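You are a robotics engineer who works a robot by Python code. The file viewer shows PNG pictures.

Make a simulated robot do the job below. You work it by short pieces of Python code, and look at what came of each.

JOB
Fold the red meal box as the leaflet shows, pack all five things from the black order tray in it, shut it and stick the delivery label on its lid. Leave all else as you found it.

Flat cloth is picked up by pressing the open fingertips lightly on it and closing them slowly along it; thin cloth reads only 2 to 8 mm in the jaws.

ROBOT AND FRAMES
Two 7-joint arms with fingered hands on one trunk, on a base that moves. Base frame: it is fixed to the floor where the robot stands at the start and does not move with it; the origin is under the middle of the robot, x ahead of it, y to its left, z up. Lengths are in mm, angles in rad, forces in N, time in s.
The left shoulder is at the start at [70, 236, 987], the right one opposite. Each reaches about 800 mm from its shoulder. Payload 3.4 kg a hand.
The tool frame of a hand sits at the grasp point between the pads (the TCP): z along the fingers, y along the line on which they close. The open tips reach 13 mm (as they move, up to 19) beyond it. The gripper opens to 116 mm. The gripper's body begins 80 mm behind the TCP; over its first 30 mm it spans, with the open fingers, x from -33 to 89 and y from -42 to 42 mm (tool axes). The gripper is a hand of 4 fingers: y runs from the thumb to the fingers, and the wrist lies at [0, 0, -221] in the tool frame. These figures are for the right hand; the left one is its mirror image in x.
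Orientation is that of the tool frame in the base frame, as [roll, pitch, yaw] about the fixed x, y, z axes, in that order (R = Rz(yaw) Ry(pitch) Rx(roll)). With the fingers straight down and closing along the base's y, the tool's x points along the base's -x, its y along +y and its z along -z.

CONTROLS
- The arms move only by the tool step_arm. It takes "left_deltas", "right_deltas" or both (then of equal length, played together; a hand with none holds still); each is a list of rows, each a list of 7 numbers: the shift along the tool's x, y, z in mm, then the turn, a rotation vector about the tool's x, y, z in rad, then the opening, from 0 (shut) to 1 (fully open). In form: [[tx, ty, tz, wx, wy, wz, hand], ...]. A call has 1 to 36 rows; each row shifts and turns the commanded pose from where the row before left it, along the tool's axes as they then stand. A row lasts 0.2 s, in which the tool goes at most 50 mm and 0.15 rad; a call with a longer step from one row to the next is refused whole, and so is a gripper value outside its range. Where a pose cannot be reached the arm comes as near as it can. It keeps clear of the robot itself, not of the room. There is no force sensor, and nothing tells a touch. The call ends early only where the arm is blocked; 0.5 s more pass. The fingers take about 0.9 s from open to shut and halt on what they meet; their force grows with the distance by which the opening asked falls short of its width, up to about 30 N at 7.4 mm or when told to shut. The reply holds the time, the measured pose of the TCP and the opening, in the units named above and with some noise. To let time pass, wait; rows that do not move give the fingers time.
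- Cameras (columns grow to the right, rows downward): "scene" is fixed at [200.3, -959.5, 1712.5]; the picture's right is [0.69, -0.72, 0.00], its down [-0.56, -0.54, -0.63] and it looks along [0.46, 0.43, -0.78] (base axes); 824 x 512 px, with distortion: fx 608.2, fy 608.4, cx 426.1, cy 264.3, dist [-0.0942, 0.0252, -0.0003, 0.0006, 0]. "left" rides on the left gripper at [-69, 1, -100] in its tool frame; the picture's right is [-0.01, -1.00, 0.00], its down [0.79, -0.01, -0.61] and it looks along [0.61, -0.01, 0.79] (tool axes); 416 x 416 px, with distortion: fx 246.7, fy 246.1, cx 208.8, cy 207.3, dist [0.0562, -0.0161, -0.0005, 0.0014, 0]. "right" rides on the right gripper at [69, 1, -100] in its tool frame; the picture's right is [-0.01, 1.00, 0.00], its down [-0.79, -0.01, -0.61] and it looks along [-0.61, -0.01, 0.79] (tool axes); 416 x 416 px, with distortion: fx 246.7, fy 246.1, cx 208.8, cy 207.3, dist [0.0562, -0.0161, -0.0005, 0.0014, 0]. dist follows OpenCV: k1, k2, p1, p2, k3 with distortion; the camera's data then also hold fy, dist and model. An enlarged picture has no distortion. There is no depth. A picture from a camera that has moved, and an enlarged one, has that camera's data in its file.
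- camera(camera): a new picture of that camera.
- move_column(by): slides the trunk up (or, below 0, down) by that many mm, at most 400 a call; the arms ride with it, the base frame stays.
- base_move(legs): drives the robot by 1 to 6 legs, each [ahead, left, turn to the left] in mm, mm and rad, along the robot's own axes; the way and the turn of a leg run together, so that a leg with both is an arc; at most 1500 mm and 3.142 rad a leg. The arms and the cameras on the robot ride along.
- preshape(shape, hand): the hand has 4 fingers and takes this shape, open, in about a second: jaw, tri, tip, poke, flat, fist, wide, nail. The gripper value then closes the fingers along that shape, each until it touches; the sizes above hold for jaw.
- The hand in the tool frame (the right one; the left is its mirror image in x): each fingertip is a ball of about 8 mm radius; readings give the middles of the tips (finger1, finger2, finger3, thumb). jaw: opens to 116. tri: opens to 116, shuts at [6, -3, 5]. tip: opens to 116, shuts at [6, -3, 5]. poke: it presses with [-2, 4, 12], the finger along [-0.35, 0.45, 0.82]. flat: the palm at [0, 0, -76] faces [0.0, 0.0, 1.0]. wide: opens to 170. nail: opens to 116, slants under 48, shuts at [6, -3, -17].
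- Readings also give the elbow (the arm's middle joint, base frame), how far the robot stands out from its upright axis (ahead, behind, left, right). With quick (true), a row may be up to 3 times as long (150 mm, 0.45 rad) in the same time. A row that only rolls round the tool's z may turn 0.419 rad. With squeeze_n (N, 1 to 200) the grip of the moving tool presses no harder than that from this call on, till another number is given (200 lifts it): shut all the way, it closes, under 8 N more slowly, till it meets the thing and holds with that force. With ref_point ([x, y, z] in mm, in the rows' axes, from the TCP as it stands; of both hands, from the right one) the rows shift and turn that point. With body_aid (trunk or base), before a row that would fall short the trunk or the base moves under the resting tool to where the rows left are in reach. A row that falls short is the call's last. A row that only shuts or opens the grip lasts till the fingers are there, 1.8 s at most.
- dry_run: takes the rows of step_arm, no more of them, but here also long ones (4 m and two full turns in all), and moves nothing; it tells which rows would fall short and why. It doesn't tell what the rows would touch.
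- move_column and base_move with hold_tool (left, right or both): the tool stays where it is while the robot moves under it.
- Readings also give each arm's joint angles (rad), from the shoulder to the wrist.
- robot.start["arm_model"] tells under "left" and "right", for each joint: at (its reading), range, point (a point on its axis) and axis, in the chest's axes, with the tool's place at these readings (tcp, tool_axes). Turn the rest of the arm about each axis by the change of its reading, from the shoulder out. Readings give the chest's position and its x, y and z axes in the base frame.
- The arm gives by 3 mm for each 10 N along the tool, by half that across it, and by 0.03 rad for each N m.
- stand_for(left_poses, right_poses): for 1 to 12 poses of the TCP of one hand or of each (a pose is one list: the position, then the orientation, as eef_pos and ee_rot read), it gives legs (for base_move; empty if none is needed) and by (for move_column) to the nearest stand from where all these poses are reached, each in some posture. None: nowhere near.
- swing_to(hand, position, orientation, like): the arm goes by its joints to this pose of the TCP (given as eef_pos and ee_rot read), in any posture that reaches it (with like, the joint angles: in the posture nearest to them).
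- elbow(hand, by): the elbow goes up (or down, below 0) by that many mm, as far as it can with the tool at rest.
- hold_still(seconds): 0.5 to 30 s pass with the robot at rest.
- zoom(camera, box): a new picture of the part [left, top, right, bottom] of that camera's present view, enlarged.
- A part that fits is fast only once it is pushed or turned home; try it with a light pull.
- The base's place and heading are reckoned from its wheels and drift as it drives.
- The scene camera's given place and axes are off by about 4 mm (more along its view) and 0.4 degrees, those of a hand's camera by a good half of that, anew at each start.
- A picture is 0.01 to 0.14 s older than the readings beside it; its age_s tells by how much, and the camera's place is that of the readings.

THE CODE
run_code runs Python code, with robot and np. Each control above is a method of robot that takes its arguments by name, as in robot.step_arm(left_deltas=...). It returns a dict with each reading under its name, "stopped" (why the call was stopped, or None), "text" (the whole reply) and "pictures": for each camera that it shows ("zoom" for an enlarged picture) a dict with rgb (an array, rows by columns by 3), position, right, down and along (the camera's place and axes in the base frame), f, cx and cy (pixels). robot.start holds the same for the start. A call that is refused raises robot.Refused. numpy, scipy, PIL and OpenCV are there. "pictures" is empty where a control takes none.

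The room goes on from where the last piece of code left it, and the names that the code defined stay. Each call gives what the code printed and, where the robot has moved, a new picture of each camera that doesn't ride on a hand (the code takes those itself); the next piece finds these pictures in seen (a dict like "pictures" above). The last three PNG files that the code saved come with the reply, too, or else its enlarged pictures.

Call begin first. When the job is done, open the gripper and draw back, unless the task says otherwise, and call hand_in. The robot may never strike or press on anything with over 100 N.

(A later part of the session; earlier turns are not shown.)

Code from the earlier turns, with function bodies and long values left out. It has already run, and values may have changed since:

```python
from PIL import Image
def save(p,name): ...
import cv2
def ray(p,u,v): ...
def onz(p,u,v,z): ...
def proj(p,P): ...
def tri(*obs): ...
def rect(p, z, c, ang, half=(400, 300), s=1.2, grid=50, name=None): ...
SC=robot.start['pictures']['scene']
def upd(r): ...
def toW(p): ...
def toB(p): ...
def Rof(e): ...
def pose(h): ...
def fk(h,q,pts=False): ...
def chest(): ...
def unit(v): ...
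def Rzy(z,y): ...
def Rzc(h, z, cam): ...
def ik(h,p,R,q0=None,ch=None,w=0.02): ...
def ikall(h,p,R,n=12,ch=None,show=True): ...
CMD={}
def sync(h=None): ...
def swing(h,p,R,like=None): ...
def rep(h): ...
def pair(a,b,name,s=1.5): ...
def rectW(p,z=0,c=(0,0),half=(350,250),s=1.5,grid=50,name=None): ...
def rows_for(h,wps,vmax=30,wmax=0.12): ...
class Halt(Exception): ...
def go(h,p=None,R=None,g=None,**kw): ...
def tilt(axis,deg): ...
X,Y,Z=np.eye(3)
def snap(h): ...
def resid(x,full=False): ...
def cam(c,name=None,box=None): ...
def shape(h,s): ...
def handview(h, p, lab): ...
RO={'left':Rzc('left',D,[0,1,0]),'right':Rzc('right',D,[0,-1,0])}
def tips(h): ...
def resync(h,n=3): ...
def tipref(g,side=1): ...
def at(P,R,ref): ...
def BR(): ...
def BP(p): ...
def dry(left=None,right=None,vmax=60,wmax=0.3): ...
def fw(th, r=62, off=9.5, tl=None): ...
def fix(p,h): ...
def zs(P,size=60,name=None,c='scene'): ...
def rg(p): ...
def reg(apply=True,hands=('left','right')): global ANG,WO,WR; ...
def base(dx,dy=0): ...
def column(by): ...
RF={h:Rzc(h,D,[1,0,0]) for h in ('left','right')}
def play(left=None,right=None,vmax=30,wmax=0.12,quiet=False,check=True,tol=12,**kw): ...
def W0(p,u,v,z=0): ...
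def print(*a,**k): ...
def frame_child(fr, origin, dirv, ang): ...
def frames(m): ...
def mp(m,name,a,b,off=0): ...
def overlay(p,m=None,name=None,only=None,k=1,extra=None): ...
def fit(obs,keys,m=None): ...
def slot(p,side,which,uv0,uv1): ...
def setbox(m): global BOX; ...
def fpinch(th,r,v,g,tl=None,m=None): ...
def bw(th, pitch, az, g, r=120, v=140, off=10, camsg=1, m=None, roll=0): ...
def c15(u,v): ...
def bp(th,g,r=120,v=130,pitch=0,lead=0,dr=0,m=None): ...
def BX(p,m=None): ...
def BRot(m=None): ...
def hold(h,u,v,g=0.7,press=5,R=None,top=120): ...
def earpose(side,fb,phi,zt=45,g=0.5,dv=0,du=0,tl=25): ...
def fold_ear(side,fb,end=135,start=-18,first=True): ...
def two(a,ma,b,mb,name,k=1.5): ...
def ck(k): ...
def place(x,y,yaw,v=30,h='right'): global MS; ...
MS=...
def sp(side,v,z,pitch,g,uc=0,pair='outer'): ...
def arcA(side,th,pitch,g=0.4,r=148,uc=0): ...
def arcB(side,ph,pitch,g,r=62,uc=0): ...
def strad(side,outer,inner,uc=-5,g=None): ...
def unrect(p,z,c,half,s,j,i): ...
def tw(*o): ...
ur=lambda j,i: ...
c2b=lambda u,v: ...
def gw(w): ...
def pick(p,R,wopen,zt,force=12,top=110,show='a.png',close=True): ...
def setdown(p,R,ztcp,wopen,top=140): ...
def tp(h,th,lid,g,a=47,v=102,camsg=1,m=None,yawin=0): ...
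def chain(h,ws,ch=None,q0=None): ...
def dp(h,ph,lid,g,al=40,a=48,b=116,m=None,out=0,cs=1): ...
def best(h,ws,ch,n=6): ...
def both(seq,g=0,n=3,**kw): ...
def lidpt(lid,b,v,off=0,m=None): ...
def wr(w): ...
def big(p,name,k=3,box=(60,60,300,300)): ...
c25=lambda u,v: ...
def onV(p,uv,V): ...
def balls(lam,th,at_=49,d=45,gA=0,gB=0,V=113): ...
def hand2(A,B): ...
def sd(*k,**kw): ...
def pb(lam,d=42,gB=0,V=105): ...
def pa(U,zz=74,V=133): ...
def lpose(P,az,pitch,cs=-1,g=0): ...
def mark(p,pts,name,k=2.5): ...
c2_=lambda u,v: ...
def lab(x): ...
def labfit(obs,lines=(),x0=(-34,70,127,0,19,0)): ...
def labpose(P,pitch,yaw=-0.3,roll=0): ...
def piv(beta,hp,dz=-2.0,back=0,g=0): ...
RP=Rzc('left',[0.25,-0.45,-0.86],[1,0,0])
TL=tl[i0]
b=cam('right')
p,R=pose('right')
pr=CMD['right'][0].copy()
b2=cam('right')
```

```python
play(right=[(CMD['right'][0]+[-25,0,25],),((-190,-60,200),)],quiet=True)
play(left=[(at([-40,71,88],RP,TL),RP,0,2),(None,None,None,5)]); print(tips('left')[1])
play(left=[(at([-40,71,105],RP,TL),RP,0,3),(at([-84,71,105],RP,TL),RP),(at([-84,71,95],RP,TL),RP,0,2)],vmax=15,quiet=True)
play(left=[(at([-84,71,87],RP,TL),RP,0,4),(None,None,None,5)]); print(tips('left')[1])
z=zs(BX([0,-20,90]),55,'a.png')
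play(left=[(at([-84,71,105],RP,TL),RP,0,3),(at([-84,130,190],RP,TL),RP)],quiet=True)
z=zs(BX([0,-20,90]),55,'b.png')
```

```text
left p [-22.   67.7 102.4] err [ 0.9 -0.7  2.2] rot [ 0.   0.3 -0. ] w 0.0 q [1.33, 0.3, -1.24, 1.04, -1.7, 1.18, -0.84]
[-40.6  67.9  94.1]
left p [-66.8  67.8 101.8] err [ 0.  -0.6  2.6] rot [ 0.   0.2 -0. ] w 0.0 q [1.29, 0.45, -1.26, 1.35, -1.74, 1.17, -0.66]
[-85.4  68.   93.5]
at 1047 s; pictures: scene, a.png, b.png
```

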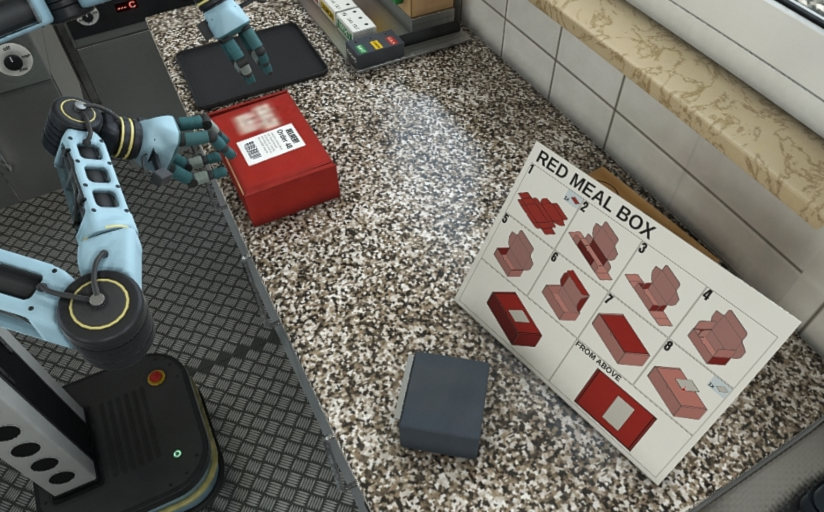

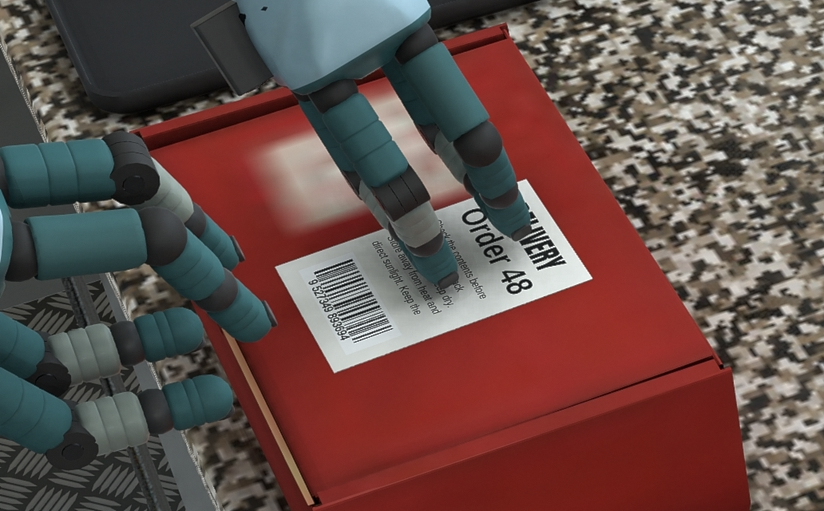

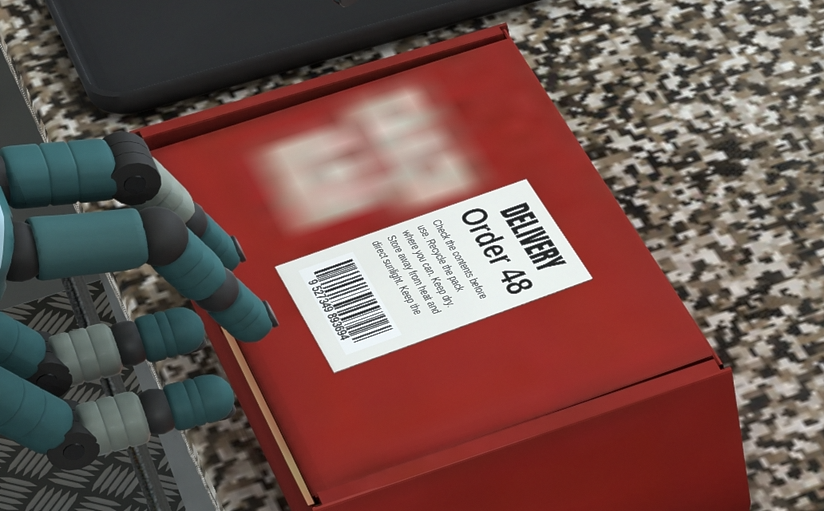

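```python
play(right=[((-170,-120,230),),((-170,-330,230),tilt(Z,-20)@CMD['right'][1])],left=[((-170,300,230),tilt(Y,-15)@RO['left'],0.4)],quiet=True)
swing('right',(-200,-340,250),tilt(Y,-15)@RO['right'],like=[1.9,1.3,-1.6,1.8,-1.5,1.6,0.3])
resync('left',1)
play(right=[((-260,-170,220),tilt(Y,-5)@RO['right'],1.0)],left=[((-260,300,220),RO['left'],1.0)],quiet=True)
base(128,0); reg(); print(chest()[0])
a=cam('left');b=cam('right'); MS.update(x=-84.5,y=90,yaw=-0.2,z=1.8,B=90,Lid=91,T=90,F=90); two(a,MS,b,MS,'a.png')
```

```text
right p [-199.8 -340.9  250.3] err [ 0.2 -0.9  0.3] rot [ 0.1 -0.1 -0.1] w 20.7 q [1.84, 1.37, -1.46, 1.84, -1.53, 1.68, 0.46]
chest [-537.1   50.7  327. ] [204.8, -1.8, -0.317]
reg n 593 V range -392.0 328.0 shift [-0.5 -2.  -2.6] res 1.58
[-536.7   51.3  327. ]
at 1060 s; pictures: scene, a.png
```

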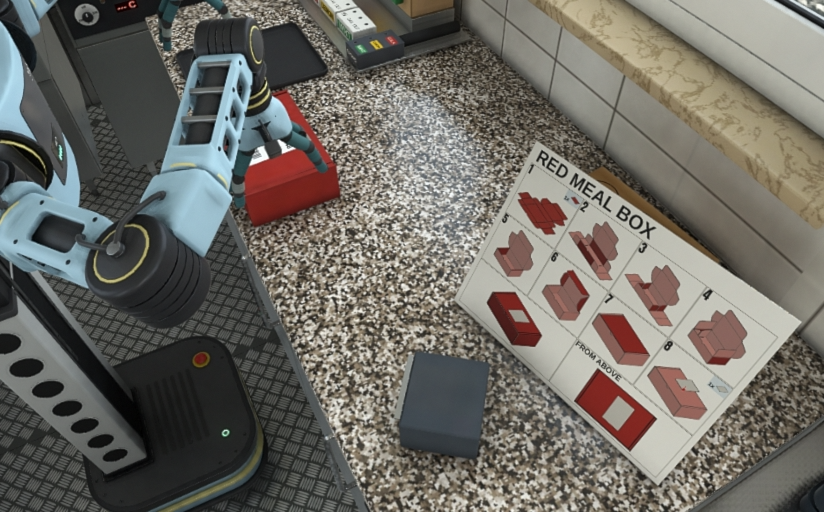

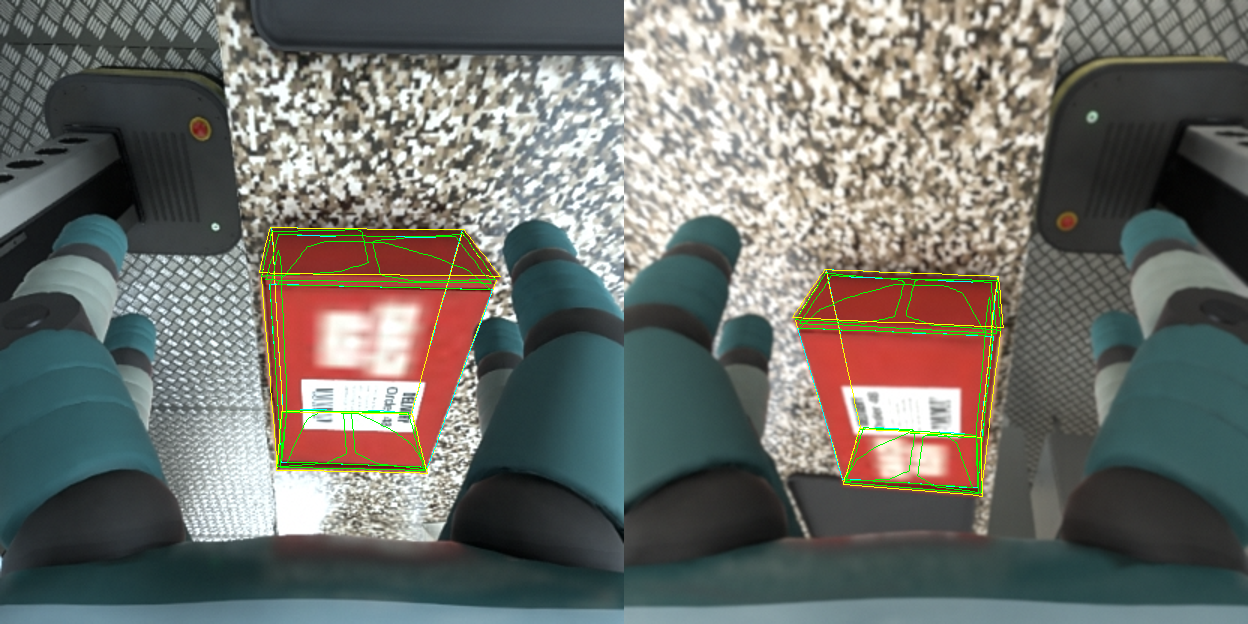

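```python
Rv=RF['left']; g=gw(32)
play(left=[(BX([0,120,170]),tilt(Z,-45)@RO['left'],g),(BX([28,-20,135]),Rv)],quiet=True); resync('left',2)
for u,zc in((28,97.6),(0,97.0),(-28,96.4)):
    P=BX([u,-20,0]); 
    play(left=[((P[0],P[1],112),Rv,g),((P[0],P[1],102),)],vmax=10,quiet=True); e=pose('left')[0]-CMD['left'][0]
    play(left=[((P[0],P[1],zc-4.5-e[2]),Rv,g,5),(None,None,None,5)],quiet=True)
    pp=pose('left')[0]; print(u,'z',pp[2],'give',pp[2]-CMD['left'][0][2]-e[2],tips('left')[:,2])
    if u==0: z=zs(BX([0,-20,90]),55,'a.png')
    play(left=[((P[0],P[1],112),Rv,g,3)],quiet=True)
play(left=[(BX([-28,-20,150]),)],quiet=True)
z=zs(BX([0,-20,90]),55,'b.png')
```

```text
28 z 99.5 give 6.400000000000006 [95.  94.5 96.2 94.6]
0 z 98.70000000000005 give 6.2000000000000455 [94.3 93.6 95.3 94.3]
-28 z 96.79999999999995 give 4.899999999999949 [93.  91.6 93.5 92.6]
at 1079 s; pictures: scene, a.png, b.png
```

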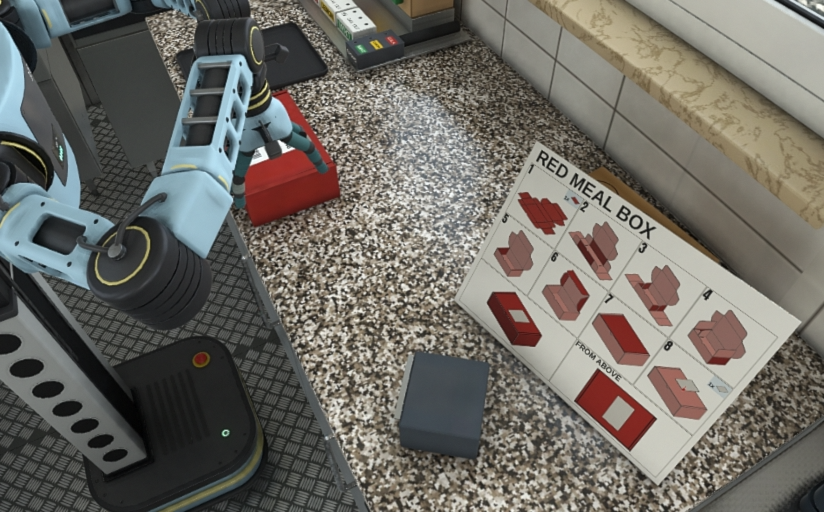

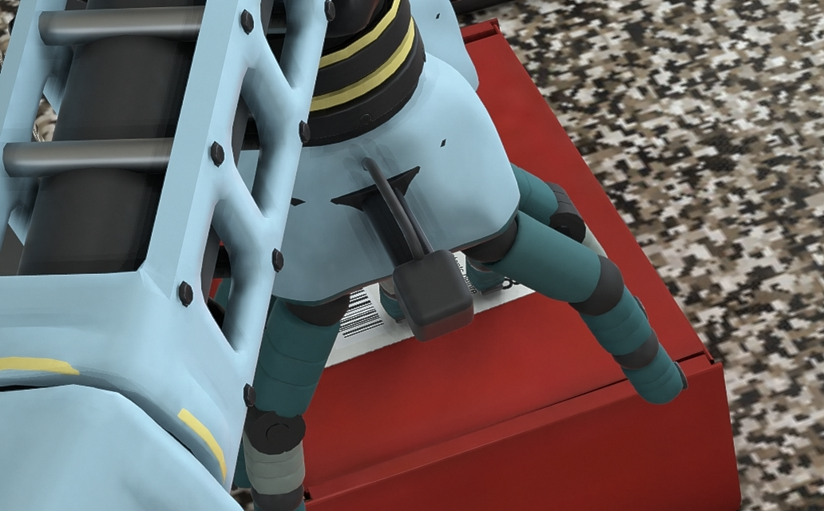

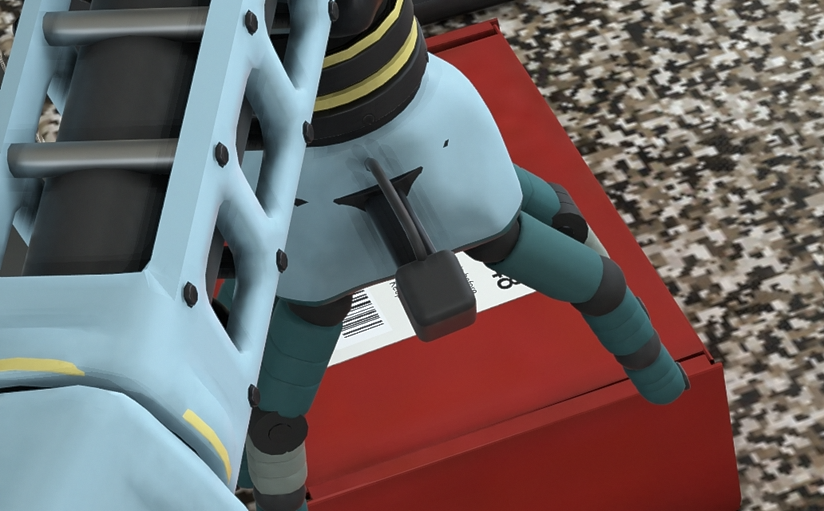

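```python
play(right=[((-230,-330,200),RO['right'],1.0)],quiet=True)
z0=zs(BX([0,-20,90]),45,'a.png')
P=BX([0,-20,0])
play(left=[((P[0],P[1],112),Rv,g),((P[0],P[1],103),)],vmax=10,quiet=True); e=pose('left')[0]-CMD['left'][0]
play(left=[((P[0],P[1],96-e[2]),Rv,g,4)]); 
play(left=[((P[0],P[1]-6,96-e[2]),Rv,g,6)])
play(left=[((P[0],P[1]-6,112),Rv,g,3),(BX([-28,-20,150]),)],quiet=True)
z1=zs(BX([0,-20,90]),45,'b.png')
Image.fromarray(np.clip(np.abs(z0['rgb'].astype(int)-z1['rgb'].astype(int))*3,0,255).astype(np.uint8)).save('c.png')
```

```text
left p [-83.8  70.1  99.2] err [0.8 0.1 1.5] rot [-0.1  0.3  0.2] w 31.3 q [1.43, 0.35, -1.41, 1.63, -1.69, 1.69, -0.3]
left p [-84.1  65.4  99.9] err [0.5 1.4 2.2] rot [-0.   0.3  0.2] w 33.3 q [1.43, 0.33, -1.41, 1.61, -1.7, 1.69, -0.29]
at 1087 s; pictures: scene, a.png, b.png, c.png
```

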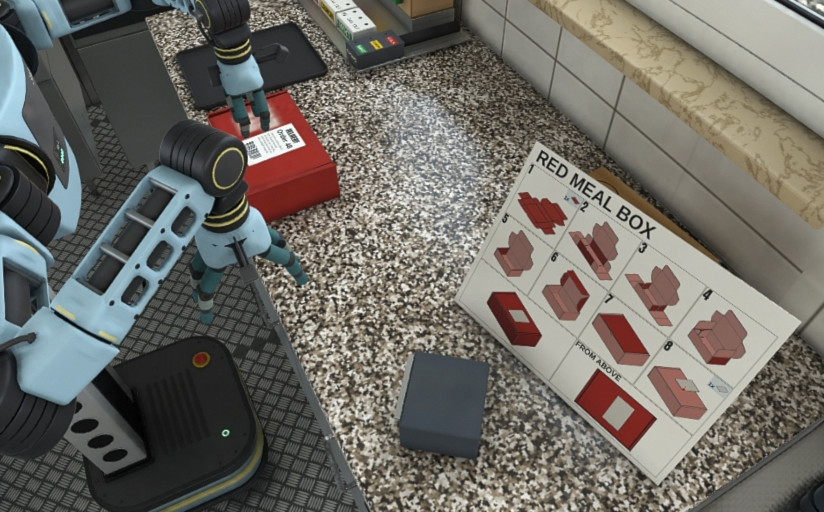

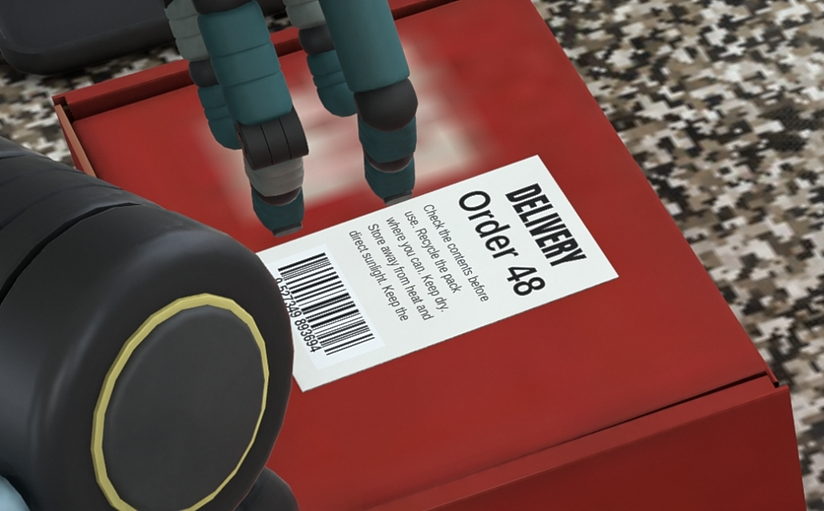

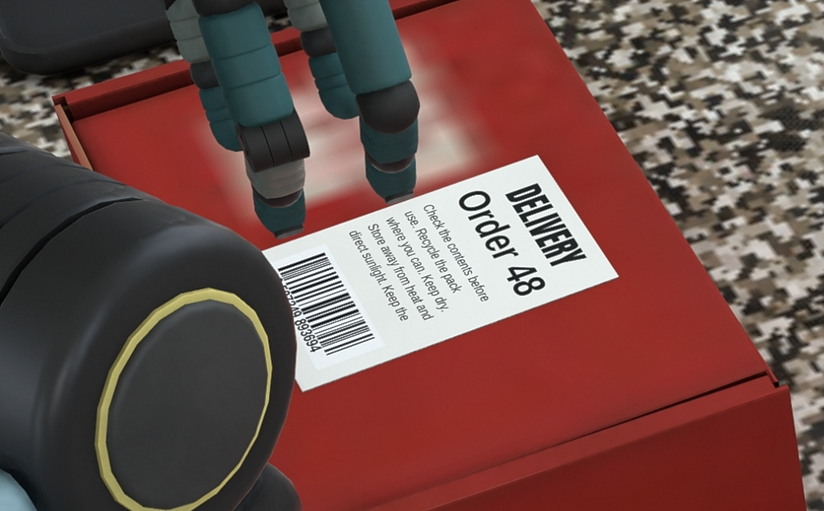

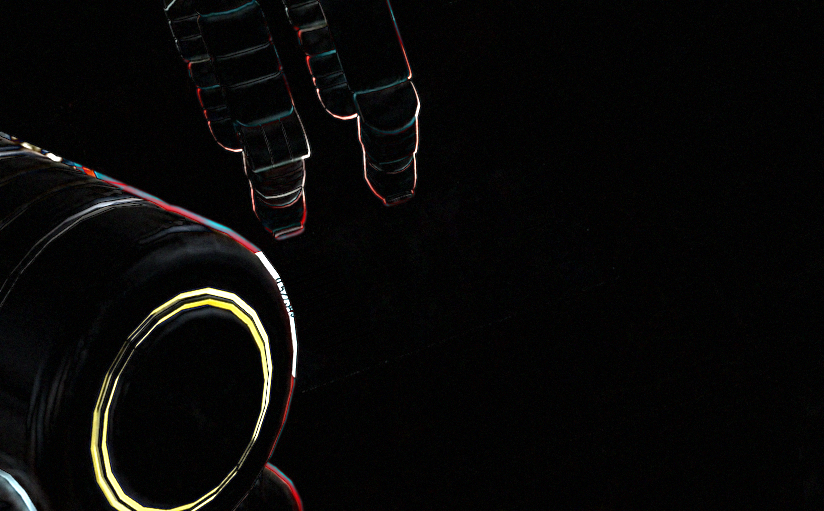

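```python
Rs=tilt(X,-12)@RO['left']; print(np.round(Rs,2))
rows_=[np.array([sx*19,0,5.]) for sx in(1,-1)]; Tin=min(rows_,key=lambda t:(Rs@t)[1])
def ps(V,zz=40): return (at([-84.5,V,zz],Rs,Tin),Rs,0.95)
play(left=[(BX([0,100,170]),tilt(Z,-45)@RO['left'],0.95),ps(255,140),ps(250,40)],vmax=22,quiet=True); resync('left',2)
play(left=[ps(250),ps(238)],vmax=6,quiet=True); a=cam('left')
play(left=[ps(0+136+8)],vmax=6)
play(left=[ps(165),ps(175,150)],vmax=15,quiet=True)
MS.update(y=0,yaw=0)
z=zs(BX([0,0,60]),80); overlay(z,MS,'a.png',only=['Lid','SL','SR','F','B']); b=cam('left'); overlay(b,MS,'b.png',k=2,only=['Lid','SL','SR','F','B'])
```

```text
[[ 0.  -1.   0. ]
 [-1.   0.  -0.2]
 [ 0.2  0.  -1. ]]
left p [-84.4 163.9  42.6] err [0.1 0.3 1.7] rot [-0.1 -0.1  0.2] w 110.3 q [1.24, 0.79, -1.38, 1.85, -1.7, 1.4, 1.04]
at 1100 s; pictures: scene, a.png, b.png
```

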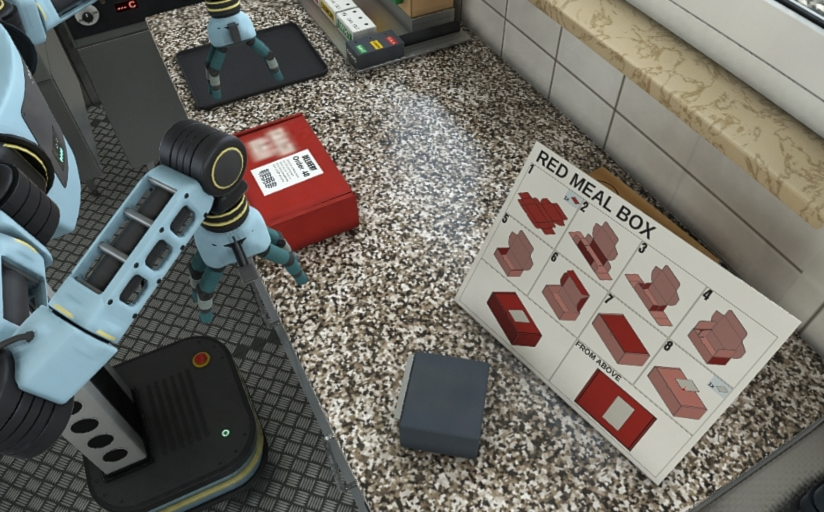

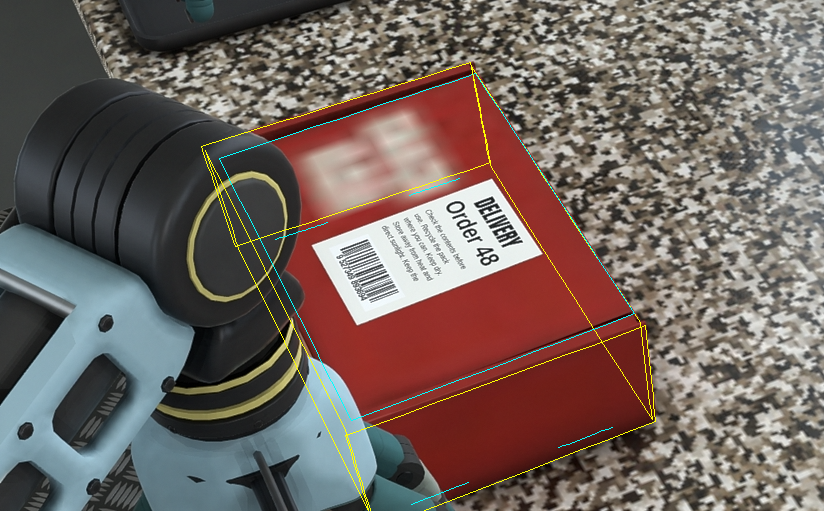

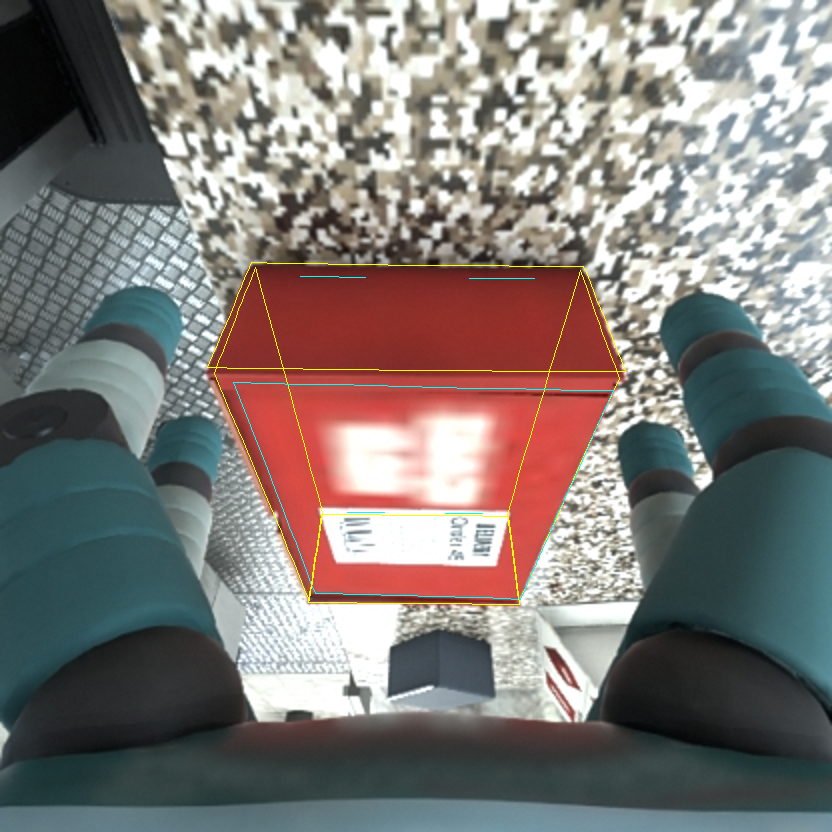

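```python
Rs=tilt(Y,-12)@RF['left']; Tin=max(rows_,key=lambda t:(Rs@t)[0])
def pf(U,zz=40): return (at([U,-5,zz],Rs,Tin),Rs,0.95)
play(left=[((-170,110,170),tilt(Z,-45)@tilt(Y,-5)@RO['left'],0.95),pf(-200,150),pf(-198,40)],vmax=22,quiet=True); resync('left',2)
play(left=[pf(-198),pf(-186)],vmax=6,quiet=True)
play(left=[pf(-88.5-8)],vmax=6)
play(left=[pf(-120),pf(-130,160)],vmax=15,quiet=True)
MS.update(x=0)
play(left=[((-220,300,230),tilt(Y,-10)@RO['left'],1.0)],right=[((-260,-300,230),None,1.0)],quiet=True)
z=zs(BX([0,0,60]),75,'a.png'); overlay(z,MS,'b.png',only=['Lid','SL','SR','F','B'])
```

```text
left p [-116.    -3.4   41.7] err [0.1 1.6 0.8] rot [ 0.2 -0.  -0.1] w 108.4 q [1.48, 0.16, -1.68, 1.7, -1.89, 1.46, 0.02]
at 1116 s; pictures: scene, a.png, b.png
```

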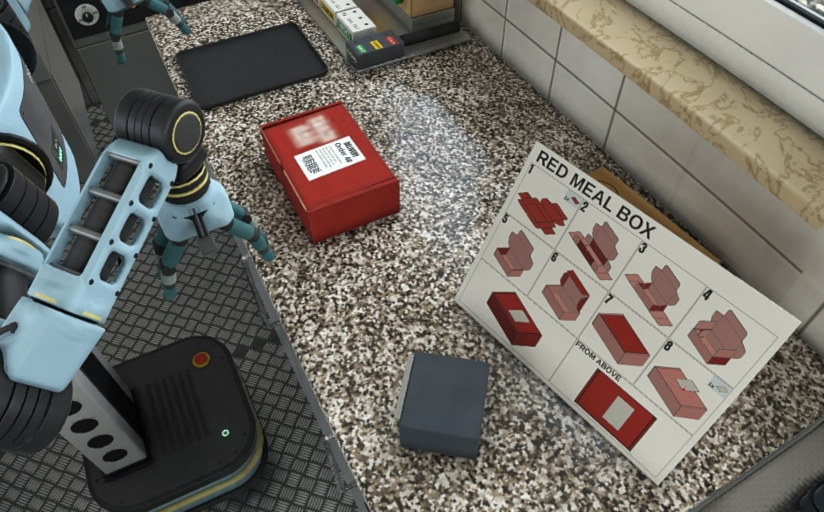

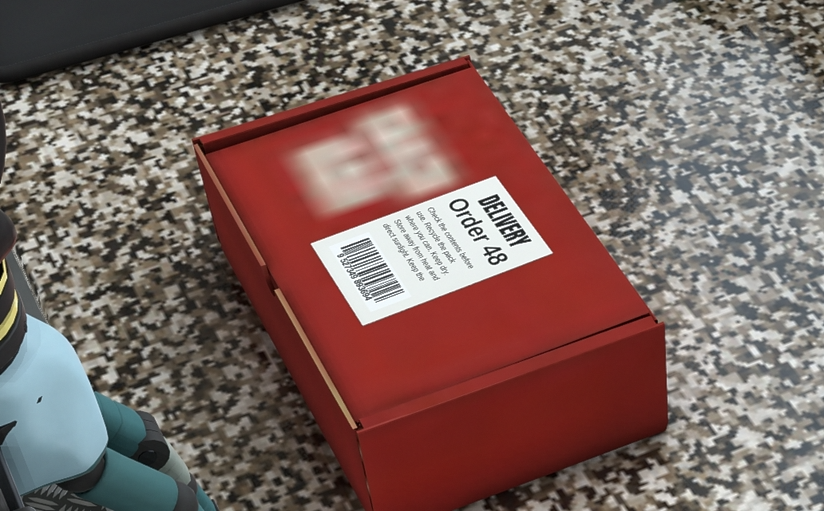

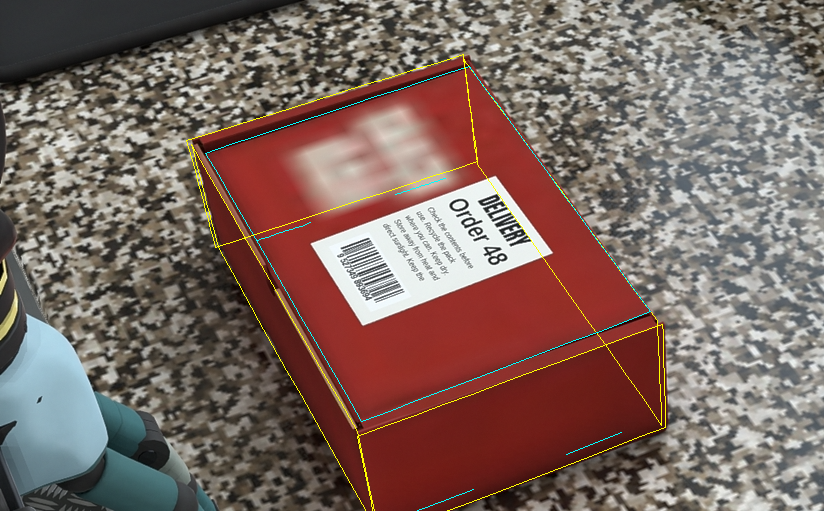

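```python
H=cv2.getPerspectiveTransform(np.float32([(468,56),(665,322),(358,431),(194,140)]),np.float32([(88.5,136),(88.5,-136),(-88.5,-136),(-88.5,136)]))
Lb=cv2.perspectiveTransform(np.float32([[(496,176),(553,252),(362,325),(311,243)]]),H)[0]; print(Lb,Lb.mean(0))
base(-80,0)
z0=zs(BX([0,0,60]),75)
upd(robot.hold_still(seconds=15))
z1=zs(BX([0,0,60]),75,'a.png'); d=np.abs(z0['rgb'].astype(int)-z1['rgb'].astype(int)).max(2); print('changed px',(d[50:,190:680]>30).sum())
s=cam('scene'); Image.fromarray(np.vstack([SC['rgb'],s['rgb']]).astype(np.uint8)).save('b.png')
rep('left');rep('right')
```

```text
[[ 57.2  20.6]
 [ 58.8 -55.7]
 [-57.8 -61.9]
 [-58.9  15.1]] [ -0.2 -20.5]
chest [-617.4   52.4  323.7] [126.7, 20.7, -0.321]
changed px 0
left p [-300.9  304.1  230.4] err [-1.2  0.9  0.6] rot [ 0. -0.  0.] w 116.0 q [1.66, 1.42, -1.11, 2.49, -1.27, 1.81, 1.11]
right p [-338.9 -301.1  230. ] err [-0.3 -0.2  0.2] rot [-0.  0.  0.] w 114.3 q [1.85, 1.72, -1.32, 2.37, -1.21, 1.96, 0.7]
at 1134 s; pictures: scene, a.png, b.png
```

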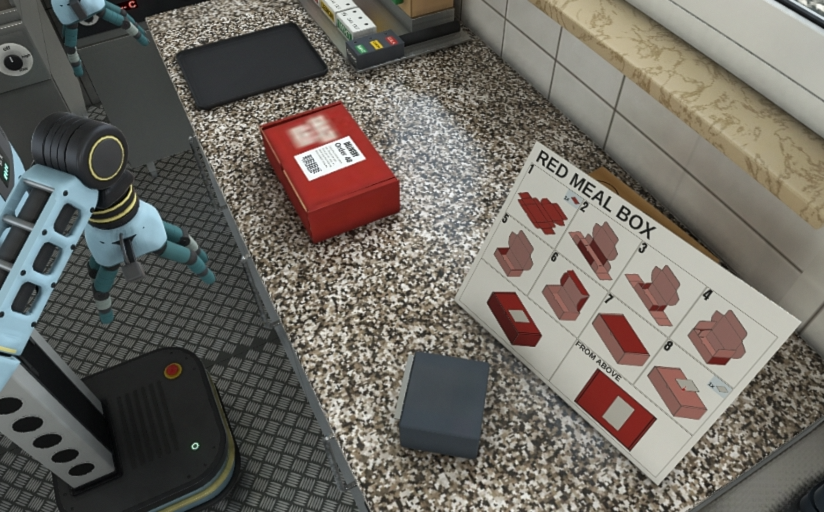

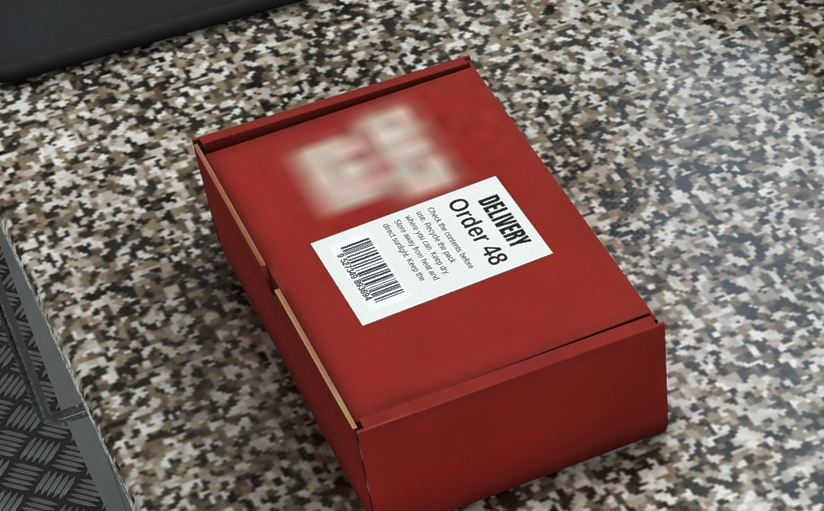

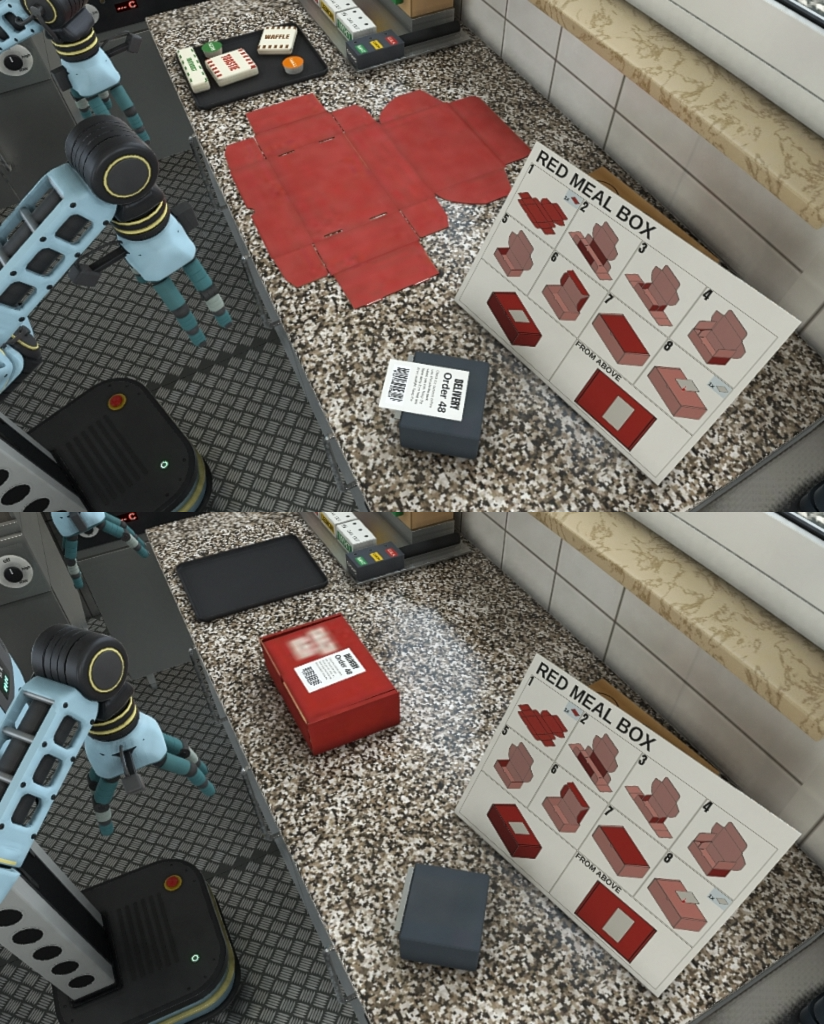

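Request:
hand_in()

```text
Handed in.
```

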